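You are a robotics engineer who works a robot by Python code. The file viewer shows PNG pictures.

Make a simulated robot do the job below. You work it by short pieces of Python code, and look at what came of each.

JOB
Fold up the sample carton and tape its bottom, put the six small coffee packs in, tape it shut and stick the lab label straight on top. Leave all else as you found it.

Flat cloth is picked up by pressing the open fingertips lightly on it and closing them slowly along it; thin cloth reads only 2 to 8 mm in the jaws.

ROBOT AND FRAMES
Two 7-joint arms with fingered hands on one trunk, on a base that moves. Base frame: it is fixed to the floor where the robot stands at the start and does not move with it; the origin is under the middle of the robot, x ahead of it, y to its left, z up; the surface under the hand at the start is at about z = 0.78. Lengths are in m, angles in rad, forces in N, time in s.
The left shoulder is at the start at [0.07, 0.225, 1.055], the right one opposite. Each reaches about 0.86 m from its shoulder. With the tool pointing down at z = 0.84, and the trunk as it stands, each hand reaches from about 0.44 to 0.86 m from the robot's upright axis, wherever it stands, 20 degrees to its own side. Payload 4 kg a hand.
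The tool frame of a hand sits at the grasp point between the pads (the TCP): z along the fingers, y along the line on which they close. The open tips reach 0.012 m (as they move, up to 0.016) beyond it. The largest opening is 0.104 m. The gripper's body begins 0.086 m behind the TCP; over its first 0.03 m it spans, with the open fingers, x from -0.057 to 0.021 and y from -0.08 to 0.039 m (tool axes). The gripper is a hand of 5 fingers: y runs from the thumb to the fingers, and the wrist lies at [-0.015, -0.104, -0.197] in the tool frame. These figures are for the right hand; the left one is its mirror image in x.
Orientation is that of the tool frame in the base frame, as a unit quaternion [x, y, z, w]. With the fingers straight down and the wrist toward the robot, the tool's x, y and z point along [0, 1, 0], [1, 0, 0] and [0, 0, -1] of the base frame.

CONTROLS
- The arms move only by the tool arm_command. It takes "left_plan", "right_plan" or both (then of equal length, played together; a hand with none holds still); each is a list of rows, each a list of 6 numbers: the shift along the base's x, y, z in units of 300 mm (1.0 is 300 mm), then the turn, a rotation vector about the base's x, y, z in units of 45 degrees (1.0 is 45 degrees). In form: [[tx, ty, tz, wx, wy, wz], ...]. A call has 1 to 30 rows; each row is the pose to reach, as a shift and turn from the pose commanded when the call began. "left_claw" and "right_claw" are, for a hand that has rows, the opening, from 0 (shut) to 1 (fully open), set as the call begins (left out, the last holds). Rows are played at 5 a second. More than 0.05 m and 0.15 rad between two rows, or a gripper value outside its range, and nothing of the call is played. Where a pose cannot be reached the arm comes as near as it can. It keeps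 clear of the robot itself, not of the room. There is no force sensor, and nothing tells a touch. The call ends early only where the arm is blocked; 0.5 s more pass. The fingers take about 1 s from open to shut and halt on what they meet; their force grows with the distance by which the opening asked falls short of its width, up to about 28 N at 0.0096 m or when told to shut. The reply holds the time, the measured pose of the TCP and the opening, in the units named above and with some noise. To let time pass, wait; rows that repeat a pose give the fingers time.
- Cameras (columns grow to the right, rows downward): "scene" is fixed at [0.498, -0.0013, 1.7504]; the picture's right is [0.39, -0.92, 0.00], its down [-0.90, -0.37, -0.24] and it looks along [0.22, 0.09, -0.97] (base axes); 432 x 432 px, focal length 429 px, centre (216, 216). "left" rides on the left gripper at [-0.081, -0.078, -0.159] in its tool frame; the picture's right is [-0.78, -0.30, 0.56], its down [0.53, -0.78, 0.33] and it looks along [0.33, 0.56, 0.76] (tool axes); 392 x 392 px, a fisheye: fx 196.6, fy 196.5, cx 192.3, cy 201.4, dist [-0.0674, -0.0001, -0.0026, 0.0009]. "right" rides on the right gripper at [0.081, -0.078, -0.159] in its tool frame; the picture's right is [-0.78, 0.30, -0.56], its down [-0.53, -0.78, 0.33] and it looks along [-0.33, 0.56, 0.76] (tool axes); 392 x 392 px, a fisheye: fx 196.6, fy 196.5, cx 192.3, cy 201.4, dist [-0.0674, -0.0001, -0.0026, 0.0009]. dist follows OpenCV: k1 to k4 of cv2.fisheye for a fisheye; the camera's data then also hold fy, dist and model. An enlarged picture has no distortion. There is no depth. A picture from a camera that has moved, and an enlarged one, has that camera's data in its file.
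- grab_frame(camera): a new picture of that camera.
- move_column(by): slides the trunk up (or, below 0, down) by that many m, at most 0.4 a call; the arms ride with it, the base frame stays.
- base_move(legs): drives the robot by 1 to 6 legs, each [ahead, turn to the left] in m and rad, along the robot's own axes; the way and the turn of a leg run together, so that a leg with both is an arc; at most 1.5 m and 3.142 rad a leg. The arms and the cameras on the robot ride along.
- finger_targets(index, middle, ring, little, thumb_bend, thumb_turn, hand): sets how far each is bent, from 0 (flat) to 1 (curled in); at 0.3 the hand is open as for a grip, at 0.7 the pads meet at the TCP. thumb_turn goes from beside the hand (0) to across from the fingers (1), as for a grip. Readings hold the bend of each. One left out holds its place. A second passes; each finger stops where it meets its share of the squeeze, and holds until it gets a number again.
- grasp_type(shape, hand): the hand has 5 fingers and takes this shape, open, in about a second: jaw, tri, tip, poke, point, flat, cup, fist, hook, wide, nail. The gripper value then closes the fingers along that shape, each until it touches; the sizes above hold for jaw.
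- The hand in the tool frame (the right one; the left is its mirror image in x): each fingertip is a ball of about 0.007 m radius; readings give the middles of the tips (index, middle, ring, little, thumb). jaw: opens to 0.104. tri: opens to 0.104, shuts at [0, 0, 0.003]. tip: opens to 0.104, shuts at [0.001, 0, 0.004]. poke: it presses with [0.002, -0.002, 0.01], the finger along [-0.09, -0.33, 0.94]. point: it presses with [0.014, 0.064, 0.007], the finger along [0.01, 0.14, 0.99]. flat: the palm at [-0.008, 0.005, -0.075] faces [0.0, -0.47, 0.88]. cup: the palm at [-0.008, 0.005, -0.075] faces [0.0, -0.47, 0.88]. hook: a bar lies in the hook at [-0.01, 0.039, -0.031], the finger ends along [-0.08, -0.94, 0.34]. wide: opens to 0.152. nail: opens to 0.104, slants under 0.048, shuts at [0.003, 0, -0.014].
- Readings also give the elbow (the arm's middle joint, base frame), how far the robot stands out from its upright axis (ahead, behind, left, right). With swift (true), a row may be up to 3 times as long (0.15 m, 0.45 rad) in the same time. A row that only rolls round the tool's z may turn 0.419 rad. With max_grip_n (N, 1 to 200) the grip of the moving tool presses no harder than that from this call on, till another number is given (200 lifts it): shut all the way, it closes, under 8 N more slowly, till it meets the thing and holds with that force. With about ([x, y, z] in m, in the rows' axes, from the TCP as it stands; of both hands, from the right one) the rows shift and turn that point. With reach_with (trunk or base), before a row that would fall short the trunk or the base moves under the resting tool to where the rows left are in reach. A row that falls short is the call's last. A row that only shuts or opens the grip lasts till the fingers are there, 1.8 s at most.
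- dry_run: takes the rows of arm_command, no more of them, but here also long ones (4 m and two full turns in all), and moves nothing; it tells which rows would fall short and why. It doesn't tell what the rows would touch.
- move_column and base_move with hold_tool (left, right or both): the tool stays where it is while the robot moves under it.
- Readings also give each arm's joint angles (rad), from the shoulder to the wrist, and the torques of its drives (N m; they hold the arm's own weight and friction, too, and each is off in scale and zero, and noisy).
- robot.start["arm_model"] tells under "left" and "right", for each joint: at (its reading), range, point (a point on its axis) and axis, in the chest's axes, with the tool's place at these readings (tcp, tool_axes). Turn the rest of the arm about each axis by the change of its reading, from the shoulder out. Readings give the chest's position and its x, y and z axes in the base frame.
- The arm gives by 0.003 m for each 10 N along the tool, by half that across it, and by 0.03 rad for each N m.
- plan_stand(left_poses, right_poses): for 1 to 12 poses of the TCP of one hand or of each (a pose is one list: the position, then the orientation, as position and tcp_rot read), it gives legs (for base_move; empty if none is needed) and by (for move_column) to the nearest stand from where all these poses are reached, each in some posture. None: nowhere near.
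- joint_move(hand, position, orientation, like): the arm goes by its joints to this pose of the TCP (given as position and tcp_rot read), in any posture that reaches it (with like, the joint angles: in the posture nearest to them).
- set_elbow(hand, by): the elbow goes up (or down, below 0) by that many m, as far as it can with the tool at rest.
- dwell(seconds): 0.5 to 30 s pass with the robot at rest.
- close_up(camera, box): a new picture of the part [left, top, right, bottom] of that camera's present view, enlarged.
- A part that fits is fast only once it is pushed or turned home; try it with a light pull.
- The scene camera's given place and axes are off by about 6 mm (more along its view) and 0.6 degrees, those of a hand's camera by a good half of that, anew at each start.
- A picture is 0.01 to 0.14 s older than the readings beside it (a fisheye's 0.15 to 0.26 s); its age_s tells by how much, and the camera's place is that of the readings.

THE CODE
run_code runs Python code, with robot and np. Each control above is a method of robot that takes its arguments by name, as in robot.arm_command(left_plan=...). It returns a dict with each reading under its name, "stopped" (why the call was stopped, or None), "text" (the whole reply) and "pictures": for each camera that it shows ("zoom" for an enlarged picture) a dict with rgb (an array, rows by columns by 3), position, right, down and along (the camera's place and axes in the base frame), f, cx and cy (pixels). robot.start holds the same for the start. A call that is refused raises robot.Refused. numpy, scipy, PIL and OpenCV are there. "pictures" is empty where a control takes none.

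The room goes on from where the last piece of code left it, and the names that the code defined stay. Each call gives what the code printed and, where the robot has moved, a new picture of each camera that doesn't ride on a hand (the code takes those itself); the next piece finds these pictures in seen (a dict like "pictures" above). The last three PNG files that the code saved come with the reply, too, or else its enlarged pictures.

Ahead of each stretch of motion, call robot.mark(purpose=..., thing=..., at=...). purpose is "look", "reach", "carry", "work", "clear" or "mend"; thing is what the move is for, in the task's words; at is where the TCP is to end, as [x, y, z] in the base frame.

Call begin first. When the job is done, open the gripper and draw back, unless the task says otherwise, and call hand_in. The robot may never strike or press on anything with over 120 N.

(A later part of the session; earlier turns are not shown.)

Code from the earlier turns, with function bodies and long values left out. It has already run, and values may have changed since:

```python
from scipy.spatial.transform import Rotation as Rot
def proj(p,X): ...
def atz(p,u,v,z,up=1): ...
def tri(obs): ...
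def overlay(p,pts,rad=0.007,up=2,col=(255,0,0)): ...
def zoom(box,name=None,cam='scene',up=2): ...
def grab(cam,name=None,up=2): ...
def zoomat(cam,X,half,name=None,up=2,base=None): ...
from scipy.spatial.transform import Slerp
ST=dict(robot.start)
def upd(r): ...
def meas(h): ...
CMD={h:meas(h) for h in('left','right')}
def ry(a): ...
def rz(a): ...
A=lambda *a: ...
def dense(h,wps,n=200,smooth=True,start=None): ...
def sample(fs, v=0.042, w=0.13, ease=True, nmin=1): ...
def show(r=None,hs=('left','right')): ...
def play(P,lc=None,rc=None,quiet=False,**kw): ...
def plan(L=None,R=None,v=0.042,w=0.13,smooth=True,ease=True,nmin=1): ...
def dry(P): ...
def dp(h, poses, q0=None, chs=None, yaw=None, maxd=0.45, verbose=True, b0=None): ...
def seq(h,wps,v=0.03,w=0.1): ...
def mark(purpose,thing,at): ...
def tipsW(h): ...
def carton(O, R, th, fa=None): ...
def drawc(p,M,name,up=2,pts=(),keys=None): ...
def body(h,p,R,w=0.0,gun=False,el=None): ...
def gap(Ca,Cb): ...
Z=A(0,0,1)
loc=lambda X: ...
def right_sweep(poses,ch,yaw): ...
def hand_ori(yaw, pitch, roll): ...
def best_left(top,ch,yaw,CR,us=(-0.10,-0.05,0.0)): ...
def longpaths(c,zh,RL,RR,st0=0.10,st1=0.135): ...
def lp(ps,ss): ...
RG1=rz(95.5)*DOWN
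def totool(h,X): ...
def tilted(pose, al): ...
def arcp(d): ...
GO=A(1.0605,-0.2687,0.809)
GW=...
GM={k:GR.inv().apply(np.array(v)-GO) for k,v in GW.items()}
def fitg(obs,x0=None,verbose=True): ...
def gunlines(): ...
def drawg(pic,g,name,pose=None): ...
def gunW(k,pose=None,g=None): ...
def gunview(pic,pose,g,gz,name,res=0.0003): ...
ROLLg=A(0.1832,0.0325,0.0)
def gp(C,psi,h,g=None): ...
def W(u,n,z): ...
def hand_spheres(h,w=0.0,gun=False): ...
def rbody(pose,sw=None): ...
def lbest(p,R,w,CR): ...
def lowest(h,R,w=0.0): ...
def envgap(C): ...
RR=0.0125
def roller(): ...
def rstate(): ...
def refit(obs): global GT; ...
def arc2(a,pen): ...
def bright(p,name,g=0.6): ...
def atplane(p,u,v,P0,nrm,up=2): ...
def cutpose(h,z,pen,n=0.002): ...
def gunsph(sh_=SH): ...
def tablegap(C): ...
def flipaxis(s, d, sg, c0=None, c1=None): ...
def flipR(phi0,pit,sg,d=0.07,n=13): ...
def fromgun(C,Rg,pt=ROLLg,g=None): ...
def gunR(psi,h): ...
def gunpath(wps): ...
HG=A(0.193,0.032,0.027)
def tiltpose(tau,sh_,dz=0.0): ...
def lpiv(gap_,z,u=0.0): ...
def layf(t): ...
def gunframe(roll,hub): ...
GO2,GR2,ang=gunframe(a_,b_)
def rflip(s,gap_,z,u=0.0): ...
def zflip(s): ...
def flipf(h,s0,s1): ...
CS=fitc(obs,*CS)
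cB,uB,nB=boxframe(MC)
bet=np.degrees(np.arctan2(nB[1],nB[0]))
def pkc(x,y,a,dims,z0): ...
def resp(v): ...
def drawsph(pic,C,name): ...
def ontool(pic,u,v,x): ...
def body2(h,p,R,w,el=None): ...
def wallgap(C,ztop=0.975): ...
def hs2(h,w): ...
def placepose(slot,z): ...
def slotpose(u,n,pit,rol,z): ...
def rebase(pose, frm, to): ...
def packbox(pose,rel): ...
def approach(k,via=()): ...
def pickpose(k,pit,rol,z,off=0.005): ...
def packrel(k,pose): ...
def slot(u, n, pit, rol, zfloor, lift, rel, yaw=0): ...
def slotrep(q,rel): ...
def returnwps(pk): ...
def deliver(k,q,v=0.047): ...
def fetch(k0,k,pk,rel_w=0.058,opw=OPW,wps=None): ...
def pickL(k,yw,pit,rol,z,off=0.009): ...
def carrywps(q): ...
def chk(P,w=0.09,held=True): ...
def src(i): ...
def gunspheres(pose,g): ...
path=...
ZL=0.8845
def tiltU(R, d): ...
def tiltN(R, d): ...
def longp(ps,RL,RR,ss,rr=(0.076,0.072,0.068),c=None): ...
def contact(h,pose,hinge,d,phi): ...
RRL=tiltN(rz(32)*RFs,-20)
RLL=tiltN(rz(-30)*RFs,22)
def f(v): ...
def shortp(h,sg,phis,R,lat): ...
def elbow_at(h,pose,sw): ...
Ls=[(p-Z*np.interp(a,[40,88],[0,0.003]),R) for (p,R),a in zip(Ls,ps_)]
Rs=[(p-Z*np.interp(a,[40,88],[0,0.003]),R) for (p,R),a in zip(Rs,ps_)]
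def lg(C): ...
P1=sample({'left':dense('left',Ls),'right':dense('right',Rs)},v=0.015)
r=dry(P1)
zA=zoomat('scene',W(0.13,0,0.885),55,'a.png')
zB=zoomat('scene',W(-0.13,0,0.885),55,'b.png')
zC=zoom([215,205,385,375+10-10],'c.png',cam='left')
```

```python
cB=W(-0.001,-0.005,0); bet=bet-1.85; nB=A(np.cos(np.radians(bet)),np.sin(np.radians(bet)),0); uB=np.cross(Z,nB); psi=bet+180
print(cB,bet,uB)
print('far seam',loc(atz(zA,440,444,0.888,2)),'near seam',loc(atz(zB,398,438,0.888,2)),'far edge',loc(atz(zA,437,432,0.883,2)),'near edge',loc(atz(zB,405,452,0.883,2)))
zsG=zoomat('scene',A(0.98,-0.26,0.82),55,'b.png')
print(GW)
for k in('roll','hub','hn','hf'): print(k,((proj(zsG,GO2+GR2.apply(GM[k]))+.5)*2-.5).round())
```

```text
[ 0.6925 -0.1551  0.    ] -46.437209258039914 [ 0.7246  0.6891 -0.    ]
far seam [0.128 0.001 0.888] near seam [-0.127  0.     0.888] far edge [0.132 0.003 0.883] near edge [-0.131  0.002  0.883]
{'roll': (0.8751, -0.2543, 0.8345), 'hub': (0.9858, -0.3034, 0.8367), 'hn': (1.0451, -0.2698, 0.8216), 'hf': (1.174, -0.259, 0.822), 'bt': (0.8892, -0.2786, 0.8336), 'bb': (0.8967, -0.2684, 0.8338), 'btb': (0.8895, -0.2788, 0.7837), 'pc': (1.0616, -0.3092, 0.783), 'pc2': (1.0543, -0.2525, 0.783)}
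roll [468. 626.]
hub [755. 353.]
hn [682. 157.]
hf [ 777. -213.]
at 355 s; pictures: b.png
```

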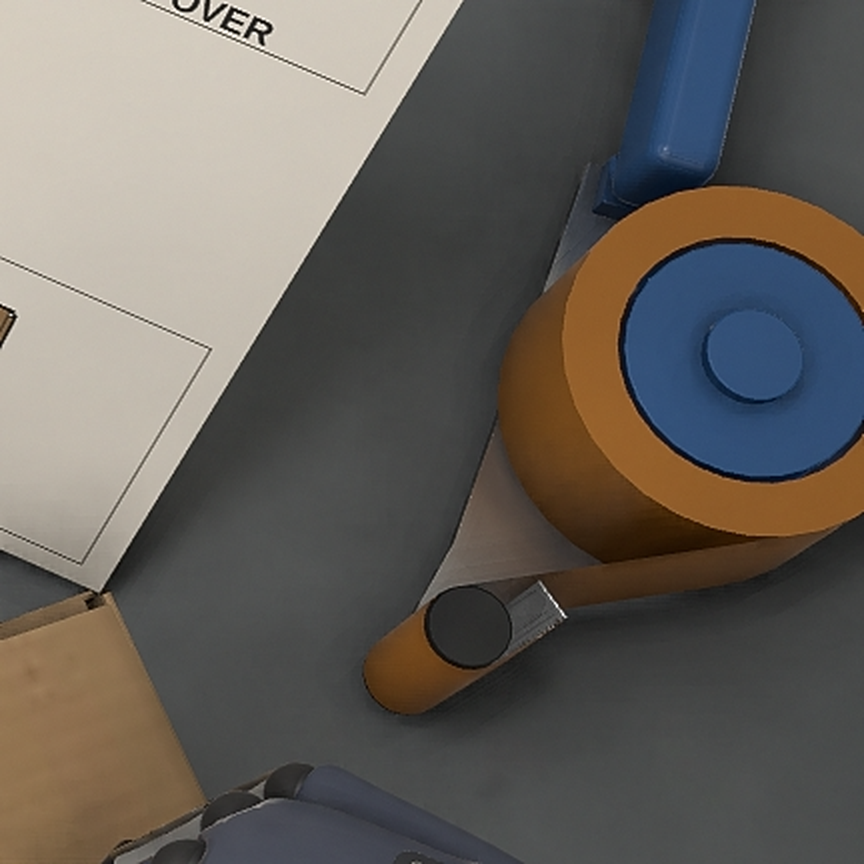

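```python
RL1=hand_ori(-15,0,0); G1=A(GO2[0],GO2[1],0.803)
pl0,pr0=CMD['left'][0],CMD['right'][0]
P1=plan(L=[(pl0-nB*0.006+Z*0.035,RLL),(pl0-nB*0.014+Z*0.072,RLL)],R=[(pr0+nB*0.008+Z*0.035,RRL),(pr0+nB*0.025+Z*0.075,RRL)],v=0.028,ease=False)
sR=Slerp([0,1],Rot.concatenate([RRL,GR2]))
fL0=dense('left',[(W(-0.05,-0.012,0.985),Slerp([0,1],Rot.concatenate([RLL,RL1]))(0.55)),(W(-0.088,0.002,0.975),RL1)],start=P1['left'][-1])
fR=dense('right',[(A(0.86,-0.255,0.99),sR(0.35)),(A(1.02,-0.27,0.96),sR(0.85)),(G1+A(-0.003,-0.002,0.10),GR2),(G1+Z*0.05,GR2)],start=P1['right'][-1])
P2=sample({'left':lambda t:fL0(min(1,t*1.2)),'right':fR},0.045,0.14)
P={h:P1[h]+P2[h] for h in P1}; r=dry(P); GS=gunsph(GO2-GO)
print([(envgap(body('right',*q,0.063))[0],round(float(gap(body('right',*q,0.063),GS)),3)) for q in P['right']])
dp('right',P['right'],q0=ST['right_joint angles']); dp('left',P['left'],q0=ST['left_joint angles']);
if 'every row' in r['text']:
    mark('clear','sample carton (long flaps)',P1['right'][-1][0]); play(P1,quiet=True)
    mark('reach','tape tool (handle)',G1); play(P2,lc=0.65,rc=0.6)
    gl=grab('left','b.png'); gr=grab('right'); zs=zoomat('scene',A(*cB[:2],0.92),110,'a.png'); 
    zr=zoomat('right',GO2,75,base=gr); im=overlay(zr,[GO2+GR2.apply(GM[k]) for k in('roll','hub','hn','hf','pc','pc2')]+list(tipsW('right')),0.003); im.save('c.png')
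```

```text
15 rows: every row is in reach
left fingertips at the last pose, as now bent (base frame): [[0.625, -0.221, 0.976], [0.628, -0.205, 0.977], [0.64, -0.192, 0.975], [0.647, -0.177, 0.987], [0.651, -0.22, 0.983]]
right fingertips at the last pose, as now bent (base frame): [[1.08, -0.254, 0.851], [1.096, -0.251, 0.852], [1.112, -0.249, 0.855], [1.128, -0.242, 0.865], [1.086, -0.241, 0.857]]
[(0.163, 0.167), (0.171, 0.176), (0.176, 0.185), (0.163, 0.175), (0.142, 0.162), (0.121, 0.15), (0.098, 0.145), (0.075, 0.139), (0.055, 0.127), (0.048, 0.115), (0.048, 0.103), (0.058, 0.082), (0.076, 0.055), (0.087, 0.03), (0.093, 0.021)]
right margin 0.37
   0 16 [ 0.29  0.16 -0.4   1.84  0.08 -1.18  0.62]
   2 16 [ 0.32  0.17 -0.35  1.97  0.13 -1.34  0.59]
   4 16 [ 0.24  0.23 -0.18  2.1   0.26 -1.44  0.42]
   7 28 [ 0.19  0.49  0.05  2.07  0.61 -1.46  0.19]
   9 36 [ 0.19  0.64  0.12  1.89  0.8  -1.38 -0.02]
   11 36 [ 0.25  0.67  0.15  1.61  0.86 -1.32 -0.31]
   14 36 [ 0.27  0.62  0.1   1.35  0.86 -1.14 -0.5 ]
left margin 0.73
   0 72 [ 1.09  0.33 -1.31  1.05  1.9  -0.86 -0.67]
   2 72 [ 1.16  0.37 -1.28  1.12  1.89 -0.92 -0.58]
   4 72 [ 1.17  0.38 -1.28  1.18  1.85 -0.96 -0.61]
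   7 72 [ 1.18  0.41 -1.28  1.31  1.76 -1.05 -0.67]
   9 72 [ 1.18  0.43 -1.28  1.39  1.71 -1.09 -0.71]
   11 72 [ 1.17  0.45 -1.29  1.48  1.64 -1.14 -0.76]
   14 72 [ 1.16  0.45 -1.29  1.49  1.63 -1.14 -0.77]
left [ 0.6315 -0.2182  0.9743] err mm [ 1.4 -1.  -0.7] deg [-0.  0.  0.] grip 0.0675 q [1.145, 0.45, -1.271, 1.501, 1.611, -1.15, -0.763] elb [0.2556, -0.3233, 1.1529]
right [ 1.0853 -0.2517  0.8521] err mm [ 0.1  0.5 -0.9] deg [-0.1 -0.  -0.1] grip 0.0607 q [0.288, 0.859, -0.239, 1.353, 1.08, -0.918, -0.332] elb [1.0389, -0.6566, 1.0756]
t 358.9 chest [0.5468, -0.7246, 1.2779] base [0.5503, -0.7248, 1.404] stopped None
at 359 s; pictures: scene, b.png, a.png, c.png
```

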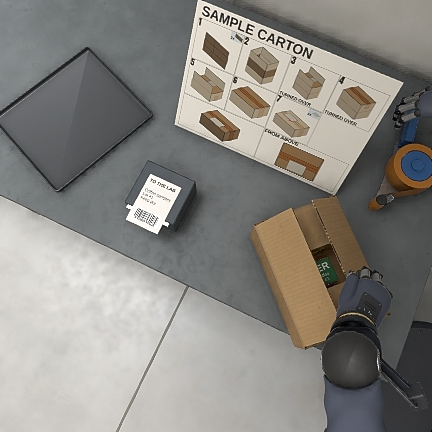

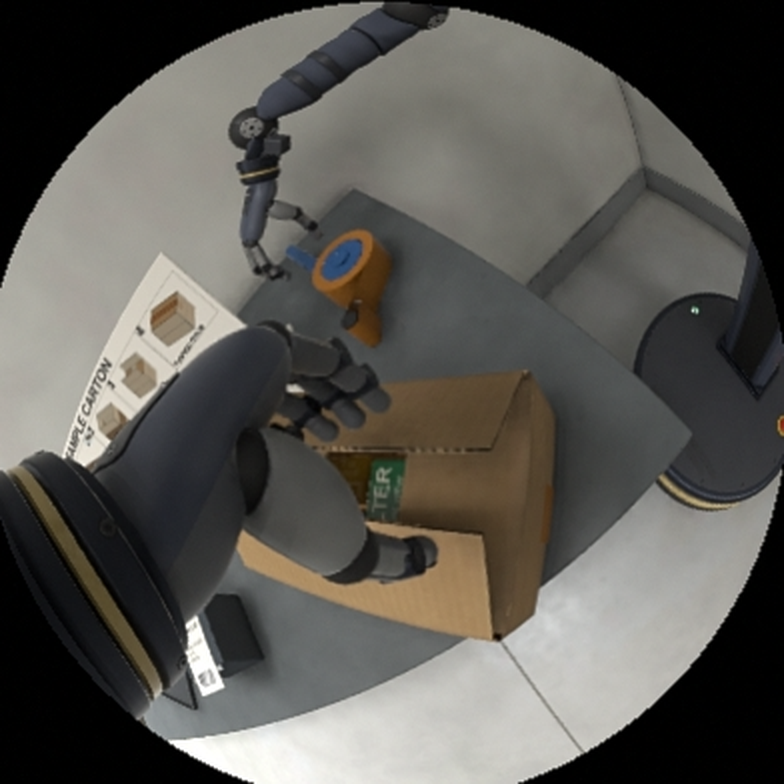

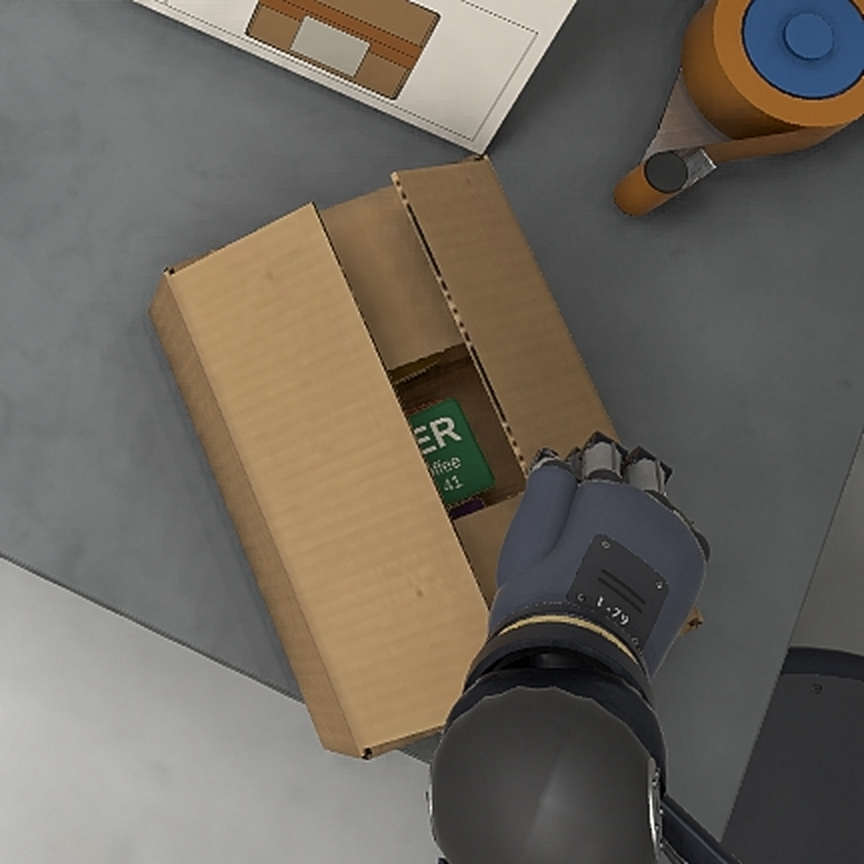

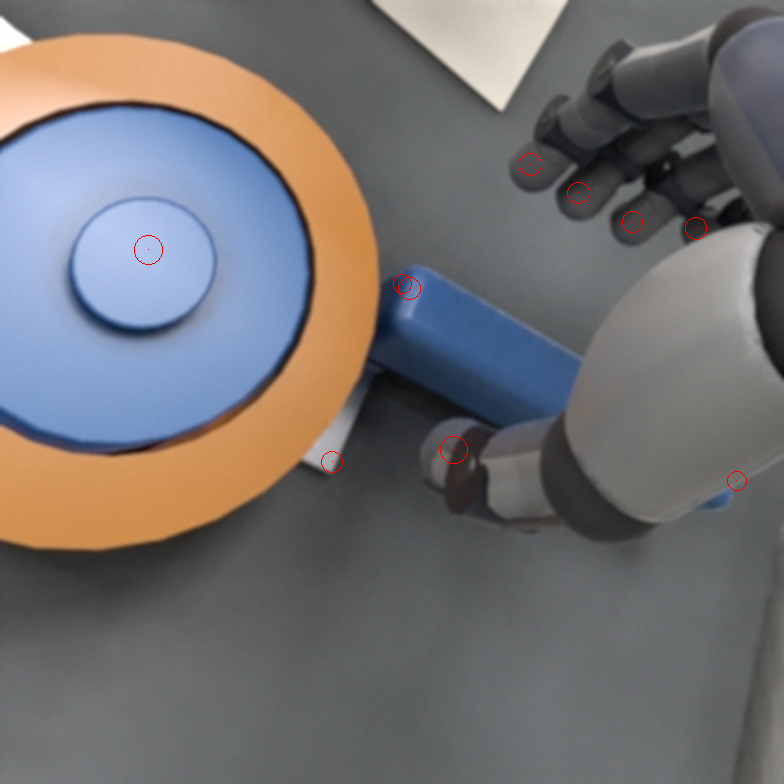

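```python
for ph in(45,50,55):
    zt=ZL+0.091*np.cos(np.radians(ph)); print(ph,'model n',round(0.0905-0.091*np.sin(np.radians(ph)),4),'BL',loc(atz(zs,314,204,zt,2)),'TL',loc(atz(zs,396,175,zt,2)),'| left cam BL',loc(atz(gl,482,533,zt,2)),'TL',loc(atz(gl,490,449,zt,2)))
print([loc(x).tolist() for x in tipsW('left')])
print(atz(zr,143,263,0.8367,2)-(GO2+GR2.apply(GM['hub'])),atz(zr,330,473,0.783,2)-(GO2+GR2.apply(GM['pc'])))
```

```text
45 model n 0.0262 BL [ 0.125 -0.024  0.949] TL [0.125 0.02  0.949] | left cam BL [-0.129 -0.021  0.949] TL [-0.128  0.021  0.949]
50 model n 0.0208 BL [ 0.126 -0.022  0.943] TL [0.126 0.022 0.943] | left cam BL [-0.127 -0.021  0.943] TL [-0.126  0.022  0.943]
55 model n 0.016 BL [ 0.127 -0.02   0.937] TL [0.127 0.024 0.937] | left cam BL [-0.124 -0.021  0.937] TL [-0.124  0.024  0.937]
[[-0.071, 0.042, 0.971], [-0.057, 0.033, 0.97], [-0.042, 0.024, 0.974], [-0.03, 0.017, 0.987], [-0.11, -0.032, 0.971]]
[ 0.0008 -0.0029  0.    ] [ 0.0009 -0.0028  0.    ]
at 359 s; pictures: none, as the robot has not moved
```

```python
GO2=GO2+A(0.0005,-0.002,0); G1=A(GO2[0],GO2[1],0.803); L1=W(-0.088,0.002,0.892)
fL=dense('left',[(L1,RL1)]); fR=dense('right',[(G1,GR2)])
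P=sample({'left':fL,'right':fR},0.02,0.1); r=dry(P)
if 'every row' in r['text']:
    mark('reach','tape tool (handle); the left hand holds the top flaps shut',G1)
    play(P,quiet=True)
    play({'right':[CMD['right']]*5},rc=0.0); show(hs=('left',))
    print(ST['right_bend'],ST['right_fingertips'],ST['right_grip_width']); print('left tips',[loc(x).tolist() for x in tipsW('left')],ST['left_bend'])
    gl=grab('left','b.png'); gr=grab('right','c.png'); zs=zoomat('scene',A(*cB[:2],0.92),110,'a.png')
```

```text
6 rows: every row is in reach
left fingertips at the last pose, as now bent (base frame): [[0.669, -0.234, 0.888], [0.673, -0.217, 0.888], [0.677, -0.201, 0.892], [0.681, -0.187, 0.904], [0.59, -0.206, 0.889]]
right fingertips at the last pose, as now bent (base frame): [[1.077, -0.216, 0.799], [1.094, -0.214, 0.799], [1.111, -0.213, 0.803], [1.125, -0.209, 0.815], [1.089, -0.293, 0.8]]
right [ 1.0866 -0.2537  0.8036] err mm [0.9 0.5 0.6] deg [ 0.   0.  -0.1] grip 0.0134 q [0.286, 0.794, -0.26, 1.225, 1.093, -0.831, -0.436] elb [1.0214, -0.6493, 1.0572]
t 364.4 chest [0.5464, -0.7262, 1.2759] base [0.5503, -0.7248, 1.404] stopped None
left [ 0.6315 -0.2167  0.8962] err mm [1.4 0.5 4.2] deg [ 0.  -0.3 -0.1] grip 0.0596 q [1.038, 0.415, -1.316, 1.382, 1.585, -1.045, -0.894] elb [0.2685, -0.3342, 1.1255]
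t 364.4 chest [0.5464, -0.7262, 1.2759] base [0.5503, -0.7248, 1.404] stopped None
[0.65, 0.65, 0.66, 0.69, 0.62, 1.0] [[0.0064, 0.0137, 0.0042], [-0.0112, 0.0129, 0.0045], [-0.0268, 0.0126, 0.0], [-0.0421, 0.0114, -0.0117], [0.0013, -0.0162, 0.0025]] 0.0134
left tips [[-0.073, 0.037, 0.892], [-0.057, 0.031, 0.893], [-0.041, 0.023, 0.897], [-0.029, 0.016, 0.909], [-0.105, -0.029, 0.895]] [0.47, 0.45, 0.44, 0.45, 0.5, 1.0]
at 364 s; pictures: scene, b.png, c.png, a.png
```

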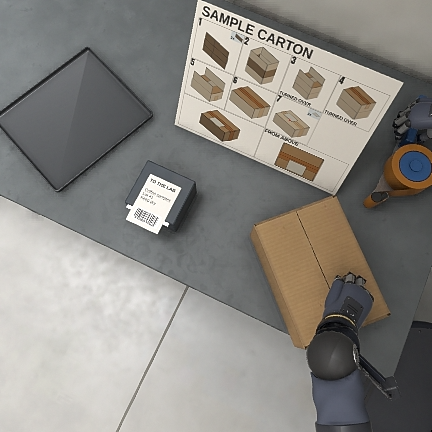

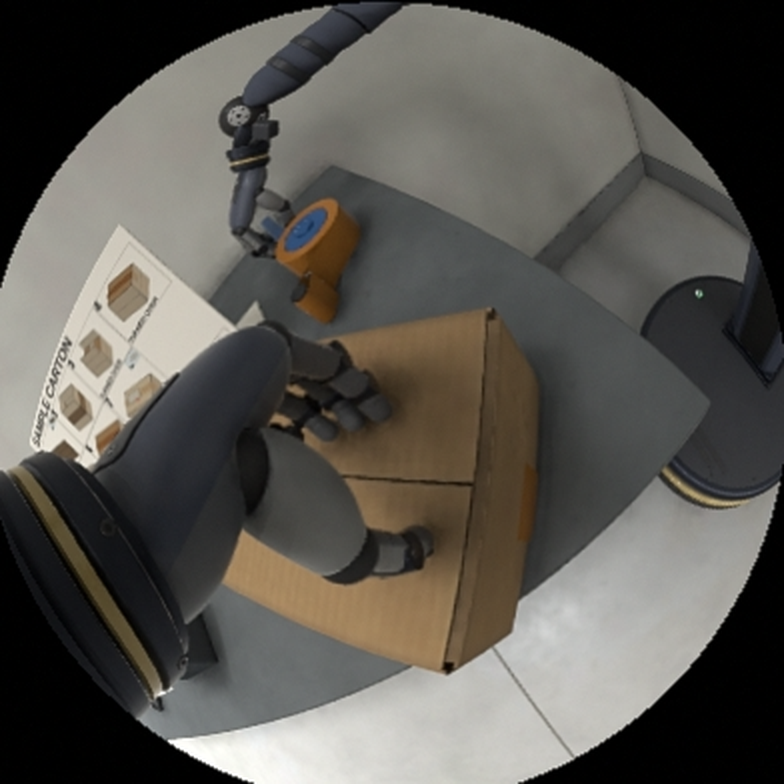

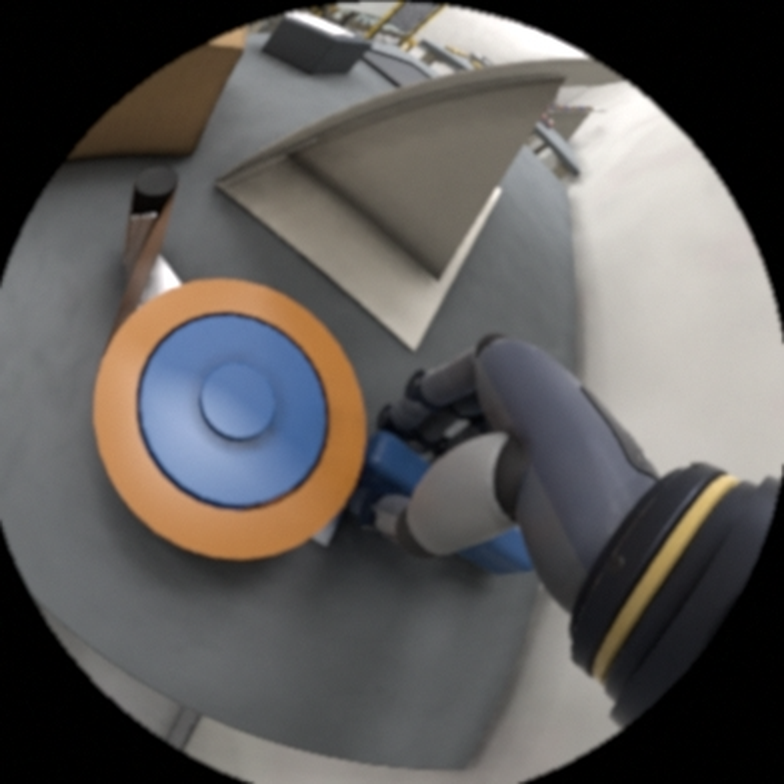

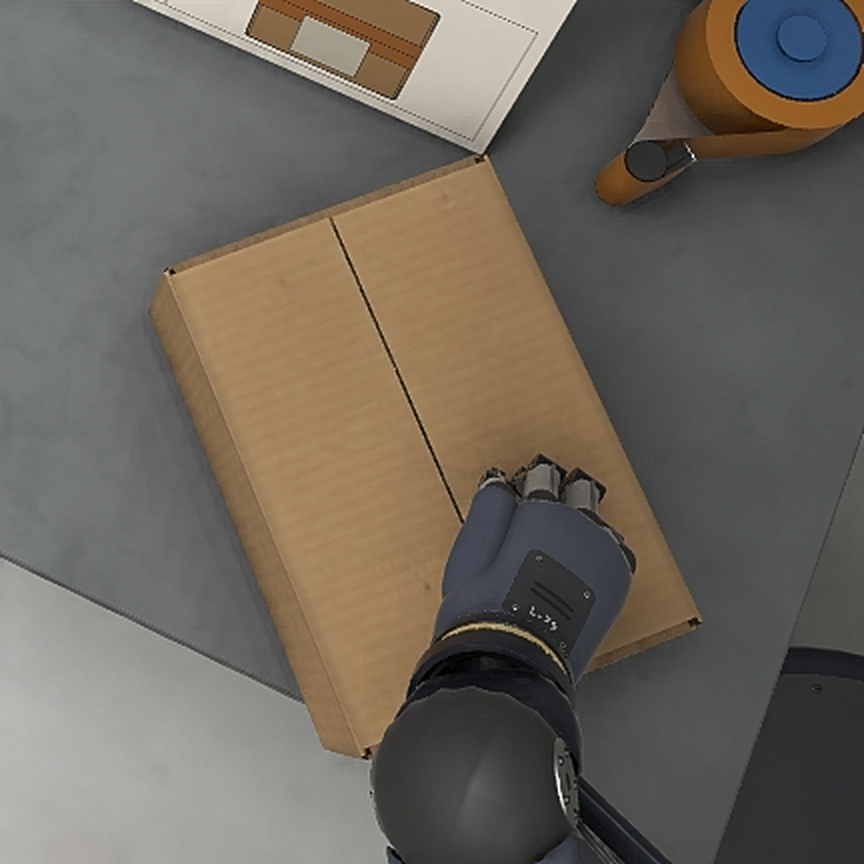

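```python
ga=zoom([45,70,275,300],'a.png',cam='right'); zl=zoomat('left',A(1.03,-0.25,0.81),40,'b.png',base=gl); zsG=zoomat('scene',A(0.98,-0.26,0.82),55,'c.png')
print(ST['right_joint torques']); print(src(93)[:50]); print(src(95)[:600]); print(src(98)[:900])
```

```text
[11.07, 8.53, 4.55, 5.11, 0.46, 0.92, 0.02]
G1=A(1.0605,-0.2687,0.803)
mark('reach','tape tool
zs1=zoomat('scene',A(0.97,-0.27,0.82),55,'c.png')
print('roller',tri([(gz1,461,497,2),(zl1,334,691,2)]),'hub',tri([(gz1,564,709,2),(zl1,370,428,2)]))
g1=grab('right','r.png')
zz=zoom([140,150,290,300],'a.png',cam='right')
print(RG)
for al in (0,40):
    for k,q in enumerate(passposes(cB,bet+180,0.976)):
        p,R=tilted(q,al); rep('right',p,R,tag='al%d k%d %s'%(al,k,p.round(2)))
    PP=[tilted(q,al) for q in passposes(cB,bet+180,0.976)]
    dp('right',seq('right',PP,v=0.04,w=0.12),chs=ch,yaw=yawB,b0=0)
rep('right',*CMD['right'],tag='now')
at 364 s; pictures: a.png, b.png, c.png
```

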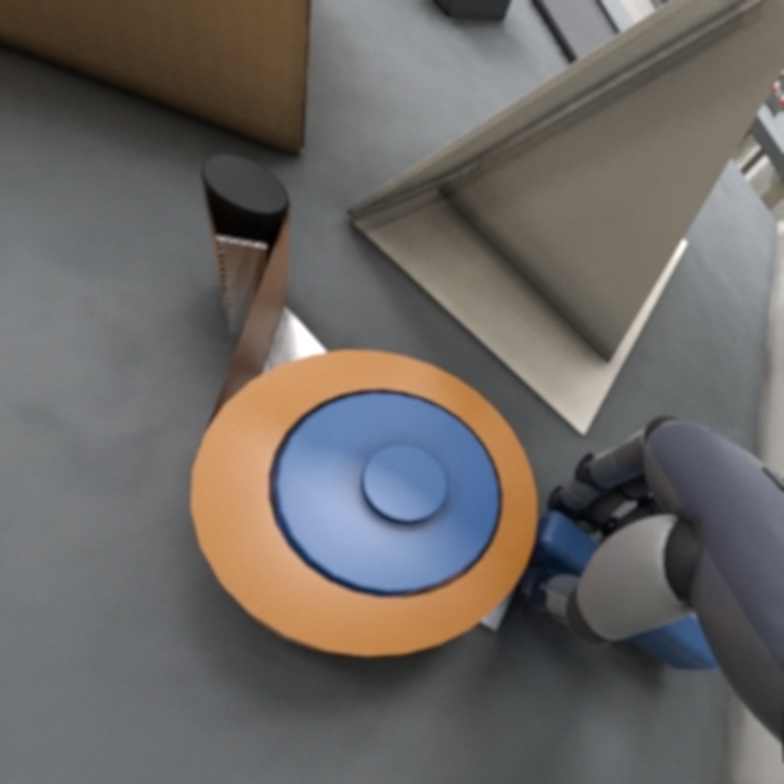

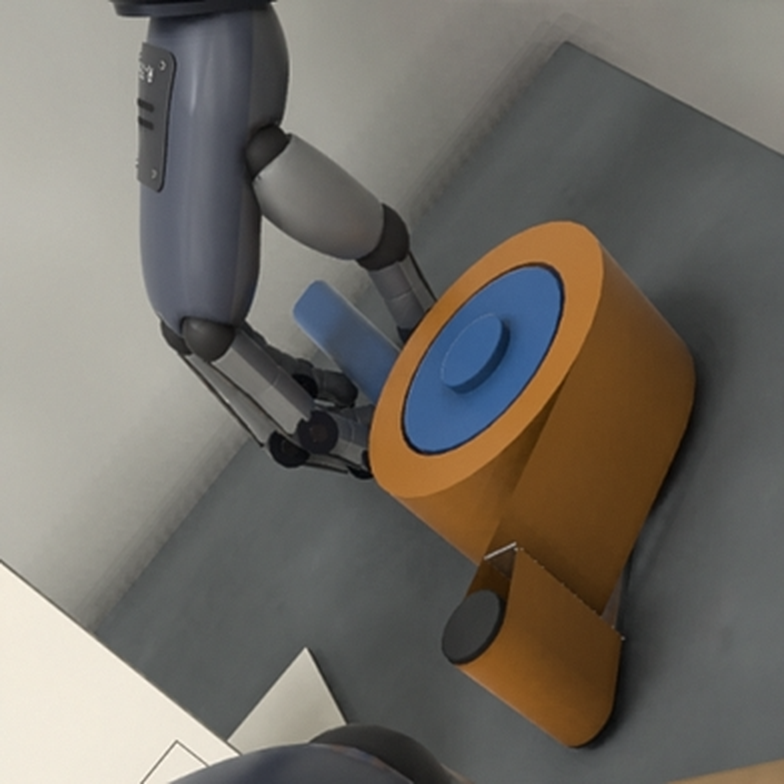

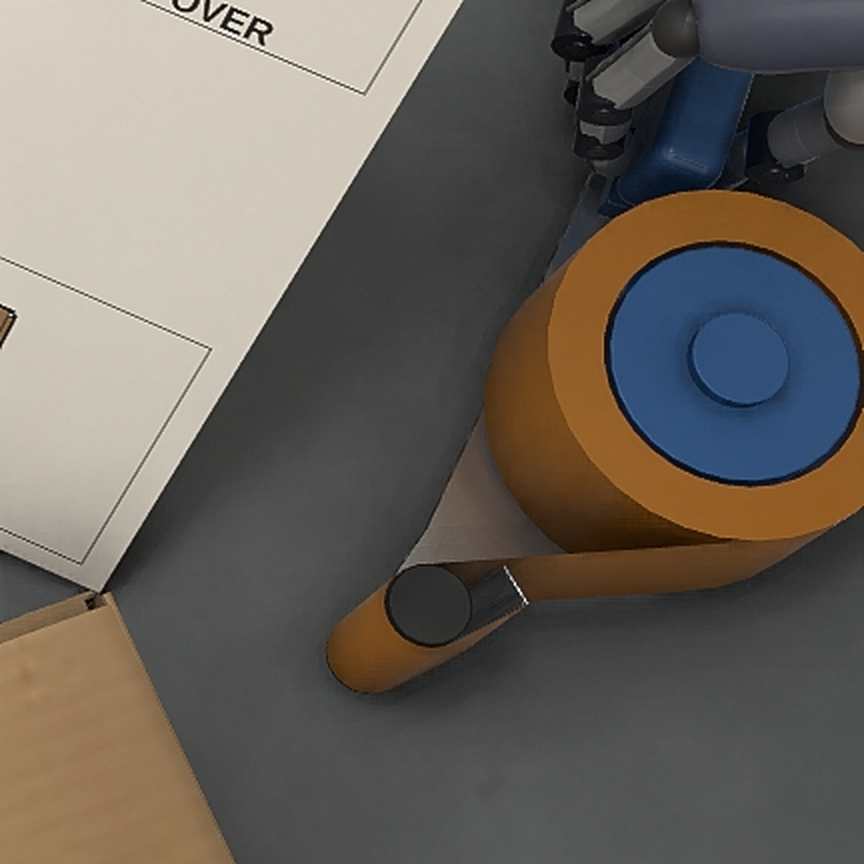

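```python
GT=fitg([(ga,245,186,'roll'),(ga,404,482,'hub'),(ga,548,527,'hn'),(ga,494,630,'pc'),(zl,472,627,'roll'),(zl,470,350,'hub'),(zsG,428,604,'roll'),(zsG,740,358,'hub')])
HP=gunW(HG,meas('right')); HP[2]=0.782; p0=CMD['right'][0].copy(); ax=(CMD['right'][1]*GT[1]).apply([0,1,0]); ax[2]=0; ax/=np.linalg.norm(ax)
def arcp(d): return HP+Rot.from_rotvec(-ax*np.radians(d)).apply(p0-HP)
print(HP,arcp(12),arcp(26),arcp(40))
W1=(A(1.0,-0.275,1.035),rz(15)*RG1*ry(-27))
wp=[(arcp(d),GR2) for d in(10,20,30)]+[(arcp(40)+A(0.003,-0.004,0.012),GR2),(A(1.022,-0.268,0.99),rz(6)*RG1*ry(-9)),W1]
P=plan(R=wp,v=0.018,w=0.08); r=dry(P)
GTp=(A(0.012,-0.002,-0.004),Rot.from_euler('YZX',[-41,0,0],degrees=True))
print([envgap(gunspheres(q,GTp)) for q in P['right'][8:]])
if 'every row' in r['text']:
    mark('carry','tape tool (lift it, the handle into the palm)',W1[0]); play(P)
    print(ST['right_bend'],ST['right_fingertips'],ST['right_grip_width'])
    g3=grab('right'); gz3=zoom([45,120,235,310],'a.png',cam='right'); gl3=grab('left'); zl3=zoomat('left',A(0.97,-0.27,1.0),62,'b.png',base=gl3)
```

```text
gun in tool: origin [ 0.0014 -0.0033 -0.0063] euler YZX [0.1 4.6 0.9] res [0.8, 1.3, 0.4, 0.1, 2.4, 2.6, 2.0, 2.6]
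tips in gun frame [[0.0063, 0.0167, 0.0103], [-0.0113, 0.0174, 0.0105], [-0.0268, 0.0182, 0.006], [-0.0422, 0.0181, -0.0058], [-0.0011, -0.0127, 0.009]]
[ 0.8924 -0.2256  0.782 ] [ 1.0771 -0.2542  0.8427] [ 1.0569 -0.2543  0.8856] [ 1.027  -0.2543  0.9223]
18 rows: every row is in reach
right fingertips at the last pose, as now bent (base frame): [[0.991, -0.263, 1.028], [1.007, -0.258, 1.036], [1.018, -0.254, 1.047], [1.026, -0.252, 1.065], [1.007, -0.29, 1.032]]
[(0.068, 0.079, 0.013), (0.075, 0.085, 0.023), (0.082, 0.092, 0.034), (0.088, 0.1, 0.044), (0.09, 0.107, 0.051), (0.094, 0.113, 0.057), (0.097, 0.119, 0.061), (0.098, 0.124, 0.064), (0.098, 0.128, 0.064), (0.098, 0.129, 0.063)]
right [ 1.0006 -0.2741  1.035 ] err mm [0.6 0.9 0. ] deg [0.  0.2 0. ] grip 0.0128 q [0.326, 1.089, -0.271, 2.098, 0.757, -1.23, -0.058] elb [1.0772, -0.6752, 1.1305]
t 368.4 chest [0.5469, -0.7249, 1.2764] base [0.5503, -0.7248, 1.404] stopped None
[0.64, 0.65, 0.69, 0.7, 0.62, 1.0] [[0.0035, 0.0139, 0.0043], [-0.0101, 0.0147, 0.0042], [-0.0274, 0.0103, -0.0012], [-0.0427, 0.0096, -0.0136], [-0.0012, -0.0156, 0.0025]] 0.0128
at 368 s; pictures: scene, a.png, b.png
```

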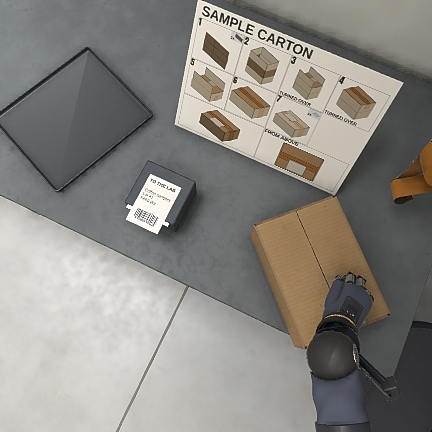

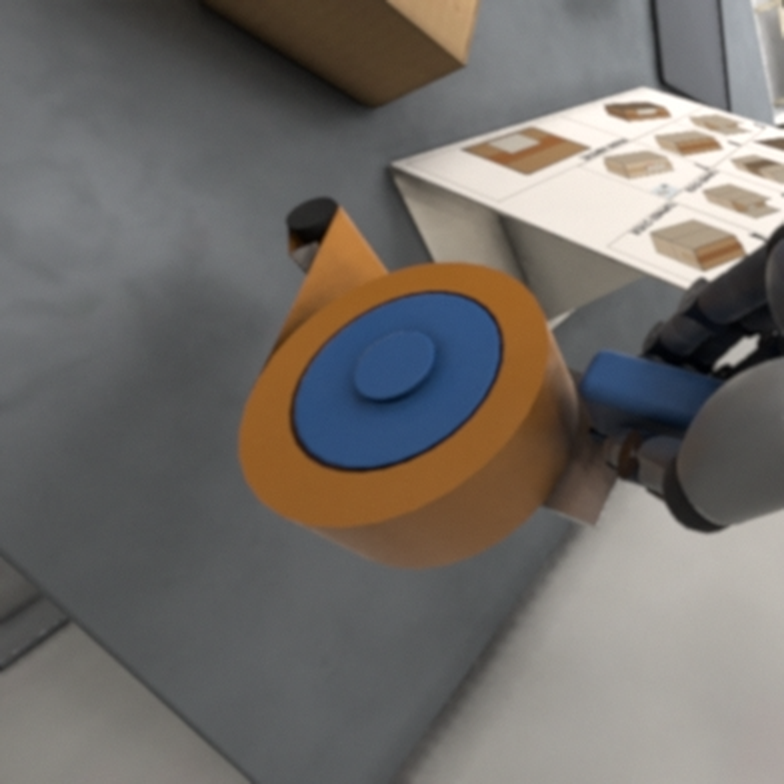

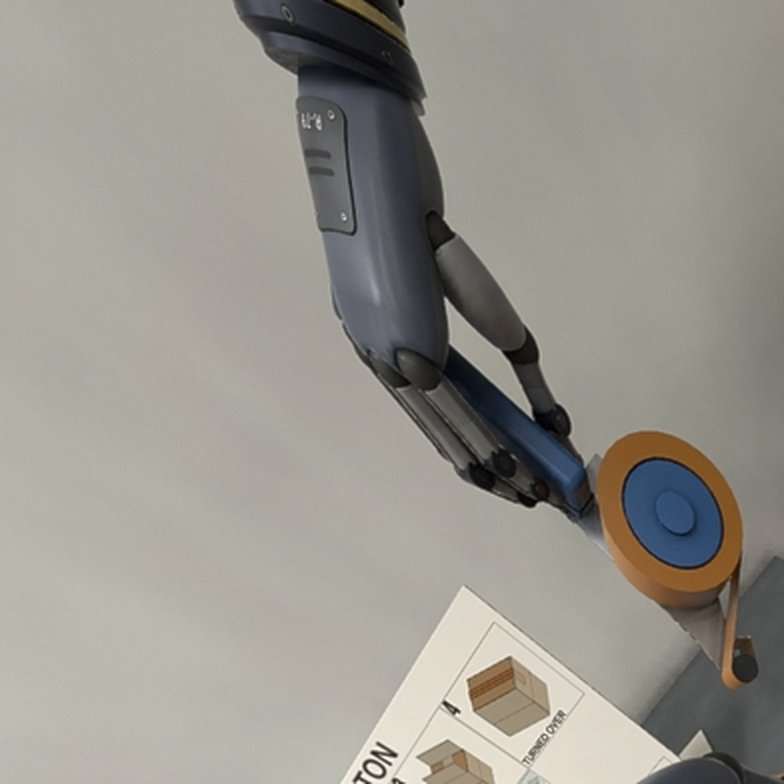

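```python
GT=fitg([(gz3,312,214,'roll'),(gz3,395,365,'hub'),(gz3,596,372,'hn'),(gz3,595,526,'pc'),(zl3,745,668,'roll'),(zl3,676,513,'hub')],np.r_[GTp[0],GTp[1].as_rotvec()])
print(gunW(ROLLg,meas('right')))
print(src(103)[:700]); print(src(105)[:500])
```

```text
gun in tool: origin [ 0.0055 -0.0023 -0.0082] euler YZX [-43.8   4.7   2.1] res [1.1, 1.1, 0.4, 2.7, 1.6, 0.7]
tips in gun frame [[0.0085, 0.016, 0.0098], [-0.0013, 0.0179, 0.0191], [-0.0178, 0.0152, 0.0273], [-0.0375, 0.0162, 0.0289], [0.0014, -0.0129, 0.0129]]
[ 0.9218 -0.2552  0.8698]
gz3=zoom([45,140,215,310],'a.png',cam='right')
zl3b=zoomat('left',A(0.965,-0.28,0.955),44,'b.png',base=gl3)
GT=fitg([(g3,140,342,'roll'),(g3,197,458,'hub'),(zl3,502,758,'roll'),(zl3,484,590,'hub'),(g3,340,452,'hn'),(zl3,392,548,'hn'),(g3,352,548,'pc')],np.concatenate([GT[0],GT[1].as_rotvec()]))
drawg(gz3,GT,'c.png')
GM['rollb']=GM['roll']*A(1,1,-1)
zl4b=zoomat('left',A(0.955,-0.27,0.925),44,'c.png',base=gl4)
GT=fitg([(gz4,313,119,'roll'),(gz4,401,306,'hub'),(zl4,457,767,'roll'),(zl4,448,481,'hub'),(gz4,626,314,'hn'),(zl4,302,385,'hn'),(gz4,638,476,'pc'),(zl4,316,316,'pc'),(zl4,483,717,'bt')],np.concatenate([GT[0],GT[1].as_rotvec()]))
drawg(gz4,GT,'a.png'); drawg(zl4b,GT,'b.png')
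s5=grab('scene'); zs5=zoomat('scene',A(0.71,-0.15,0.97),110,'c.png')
at 368 s; pictures: none, as the robot has not moved
```

```python
mark('carry','tape tool (close the last fingers round the handle)',W1[0])
r=upd(robot.finger_targets(ring=1.0,little=1.0,hand='right'))
print(ST['right_bend'],ST['right_fingertips'],ST['right_grip_width'])
gz4=zoom([45,120,235,310],'a.png',cam='right'); gl4=grab('left'); zl4=zoomat('left',A(0.965,-0.27,0.95),44,'b.png',base=gl4)
```

```text
[0.68, 0.67, 0.73, 0.76, 0.62, 1.0] [[0.009, 0.0113, 0.0028], [-0.0114, 0.0117, 0.0032], [-0.0262, 0.0015, -0.0048], [-0.0377, -0.0033, -0.0189], [-0.001, -0.0193, 0.0031]] 0.0168
at 370 s; pictures: scene, a.png, b.png
```

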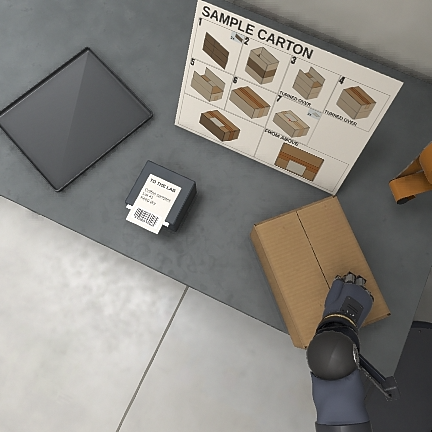

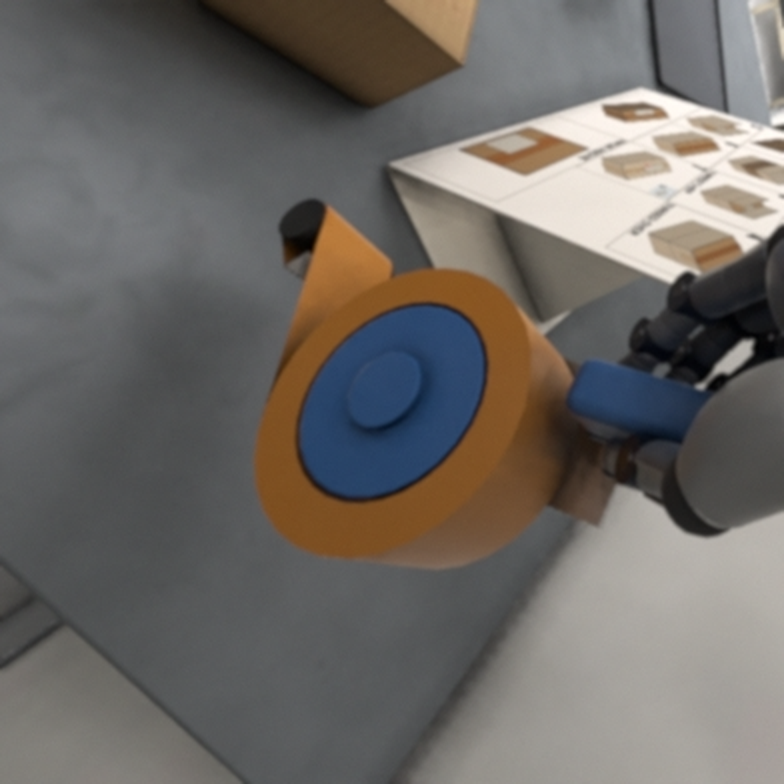

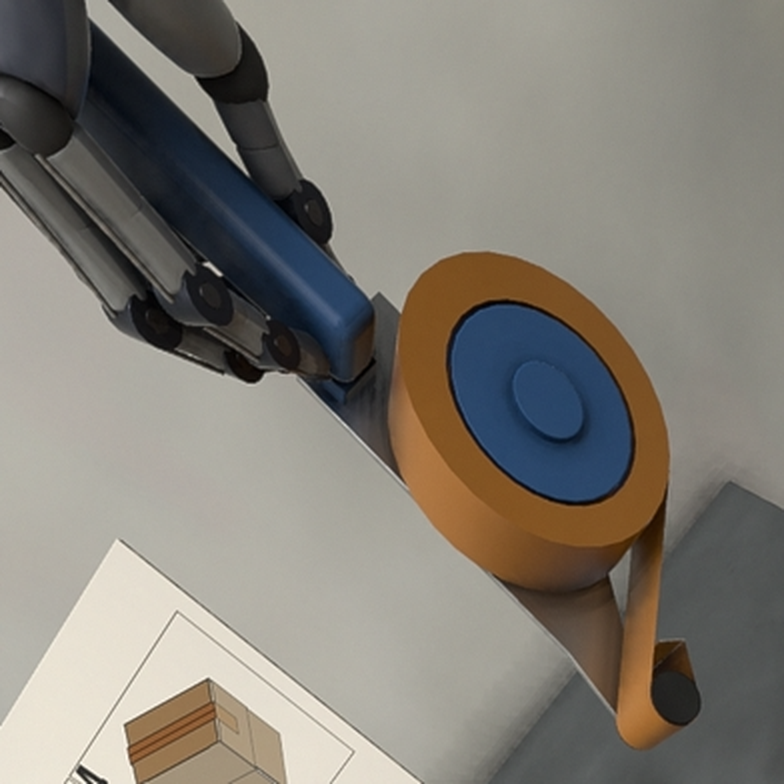

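```python
refit([(gz4,301,219,'roll'),(gz4,384,389,'hub'),(gz4,582,383,'hn'),(gz4,599,526,'pc'),(zl4,677,697,'roll'),(zl4,548,400,'hub'),(zl4,379,292,'pc'),(zl4,684,641,'bt'),(zl4,358,318,'hn')])
drawg(gz4,GT,'a.png'); drawg(zl4,GT,'b.png')
print([loc(x).tolist() for x in tipsW('left')])
zs=zoomat('scene',W(0.1,0,0.885),55,'c.png')
```

```text
gun in tool: origin [ 0.0087 -0.0064 -0.0072] euler YZX [-46.2   6.5  -9.3] res [0.9, 1.1, 0.0, 1.6, 0.9, 0.8, 0.4, 0.1, 1.4]
tips in gun frame [[0.0094, 0.0155, 0.0093], [-0.0043, 0.015, 0.0244], [-0.0214, 0.0059, 0.0282], [-0.0399, 0.0035, 0.0263], [-0.0007, -0.015, 0.0119]]
roller [0.097 0.23  0.869] axis [ 0.937  0.224 -0.269] h -13.1
[[-0.073, 0.037, 0.892], [-0.056, 0.031, 0.893], [-0.041, 0.023, 0.897], [-0.028, 0.017, 0.909], [-0.107, -0.03, 0.894]]
at 370 s; pictures: a.png, b.png, c.png
```

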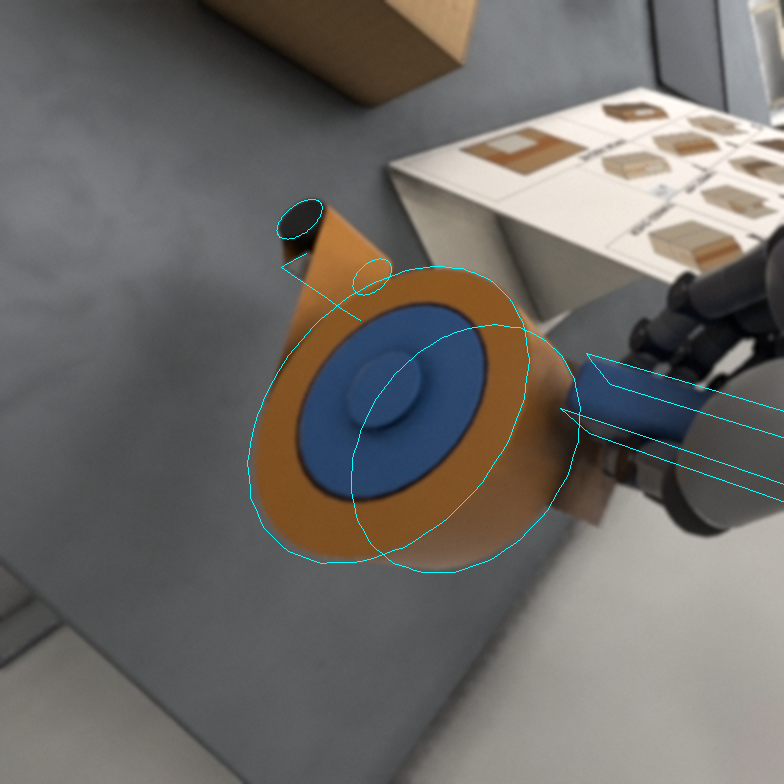

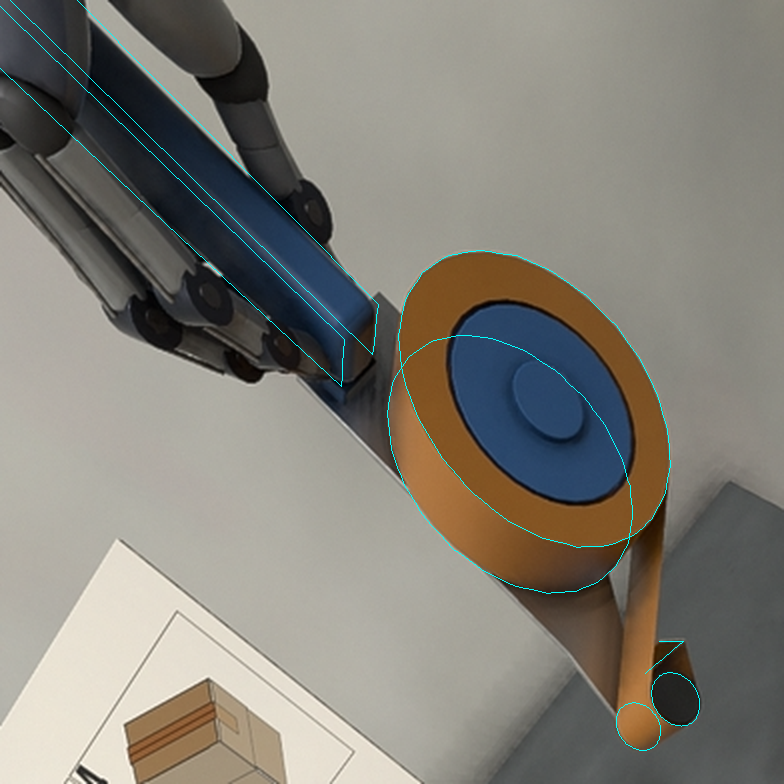

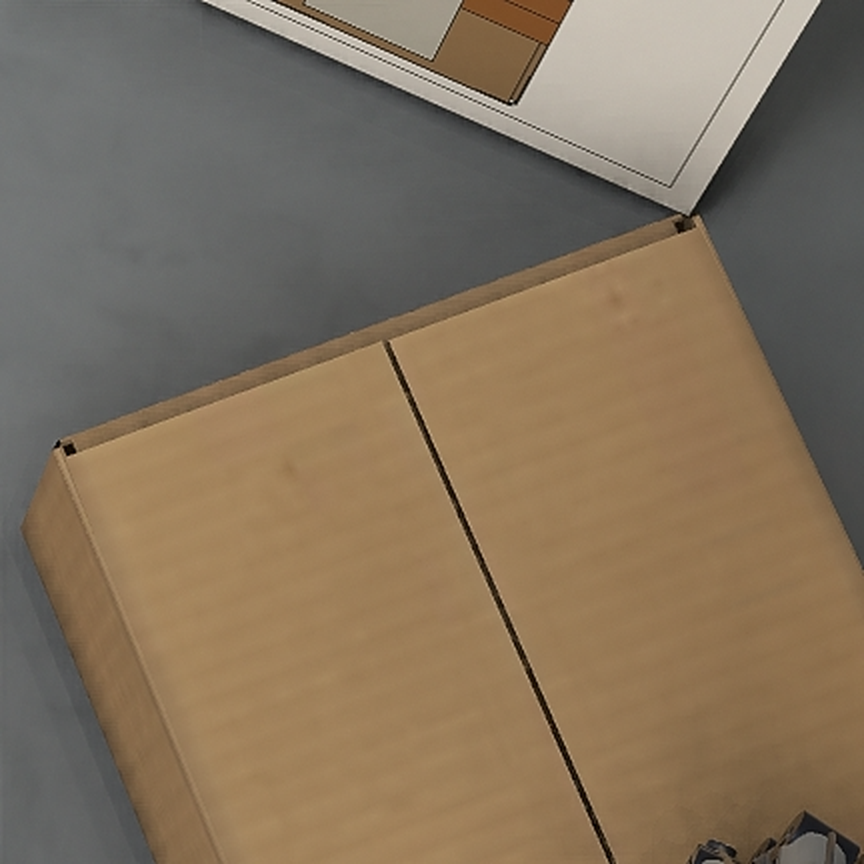

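```python
a_,b_=atz(zs,118,420,0.883,2),atz(zs,660,224,0.883,2); print(loc(a_),loc(b_),'seam',loc(atz(zs,387,342,0.886,2)),loc(atz(zs,611,860,0.886,2)))
TOP=0.886; UW=0.132; psF=psi-2
wps=[(W(0.10,0.17,0.925),gunR(58,0)*ry(8)),(W(0.125,0.075,0.93),gunR(100,10)),(W(0.16,0.008,0.90),gunR(psF-3,13)),(W(0.163,0.0,0.86),gunR(psF,13)),(W(UW+RR+0.012,0.0,TOP-0.063),gunR(psF,13))]
fR=gunpath(wps); P=sample({'right':fR},0.04,0.13)
CLn=body2('left',*meas('left'),0.06,el=ST['left_elbow'])
for q in P['right']:
    G=gunspheres(q,GT); print(envgap(G),envgap(body2('right',*q,0.02))[:2],round(float(gap(np.vstack([G,body2('right',*q,0.02)]),CLn)),3))
r=dry(P)
Q=[gp(W(u,0,z),psi,h) for u,z,h in path]
dp('right',P['right']+seq('right',Q[1:]),q0=ST['right_joint angles']);
```

```text
[ 0.133 -0.075  0.883] [0.132 0.081 0.883] seam [ 0.127 -0.001  0.886] [-0.019 -0.001  0.886]
(0.07, 0.115, 0.081) (0.078, 0.226) 0.205
(0.065, 0.105, 0.098) (0.078, 0.224) 0.192
(0.063, 0.093, 0.114) (0.091, 0.222) 0.182
(0.064, 0.081, 0.124) (0.108, 0.22) 0.173
(0.064, 0.069, 0.129) (0.116, 0.216) 0.164
(0.054, 0.056, 0.131) (0.127, 0.212) 0.157
(0.049, 0.044, 0.132) (0.14, 0.21) 0.15
(0.053, 0.035, 0.134) (0.154, 0.209) 0.144
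(0.064, 0.031, 0.135) (0.169, 0.21) 0.139
(0.075, 0.031, 0.135) (0.183, 0.21) 0.136
(0.084, 0.032, 0.136) (0.196, 0.21) 0.135
(0.091, 0.03, 0.134) (0.204, 0.208) 0.138
(0.096, 0.025, 0.128) (0.182, 0.202) 0.145
(0.099, 0.02, 0.119) (0.159, 0.193) 0.155
(0.099, 0.018, 0.107) (0.139, 0.179) 0.154
(0.084, 0.018, 0.07) (0.11, 0.143) 0.134
(0.073, 0.015, 0.042) (0.096, 0.115) 0.118
(0.068, 0.011, 0.029) (0.091, 0.102) 0.11
18 rows: every row is in reach
right fingertips at the last pose, as now bent (base frame): [[0.783, -0.055, 0.996], [0.771, -0.046, 1.009], [0.772, -0.04, 1.028], [0.773, -0.042, 1.046], [0.802, -0.035, 1.012]]
right margin 0.21
   0 40 [ 0.31  0.73 -0.01  2.09  0.65 -1.5  -0.41]
   8 32 [ 0.8   0.48 -0.31  1.77  0.9  -1.54 -1.29]
   16 28 [ 0.99  0.26 -0.42  1.    1.18 -1.5  -2.4 ]
   24 28 [ 0.81  0.24 -0.46  1.66  1.14 -1.63 -1.91]
   32 40 [ 0.76  0.07 -1.09  2.19  0.5  -1.73 -1.39]
   40 32 [ 0.44 -0.07 -1.68  1.76 -0.49 -1.65 -1.48]
   49 32 [ 0.56  0.16 -0.95  2.11  0.55 -1.54 -1.56]
at 370 s; pictures: scene
```

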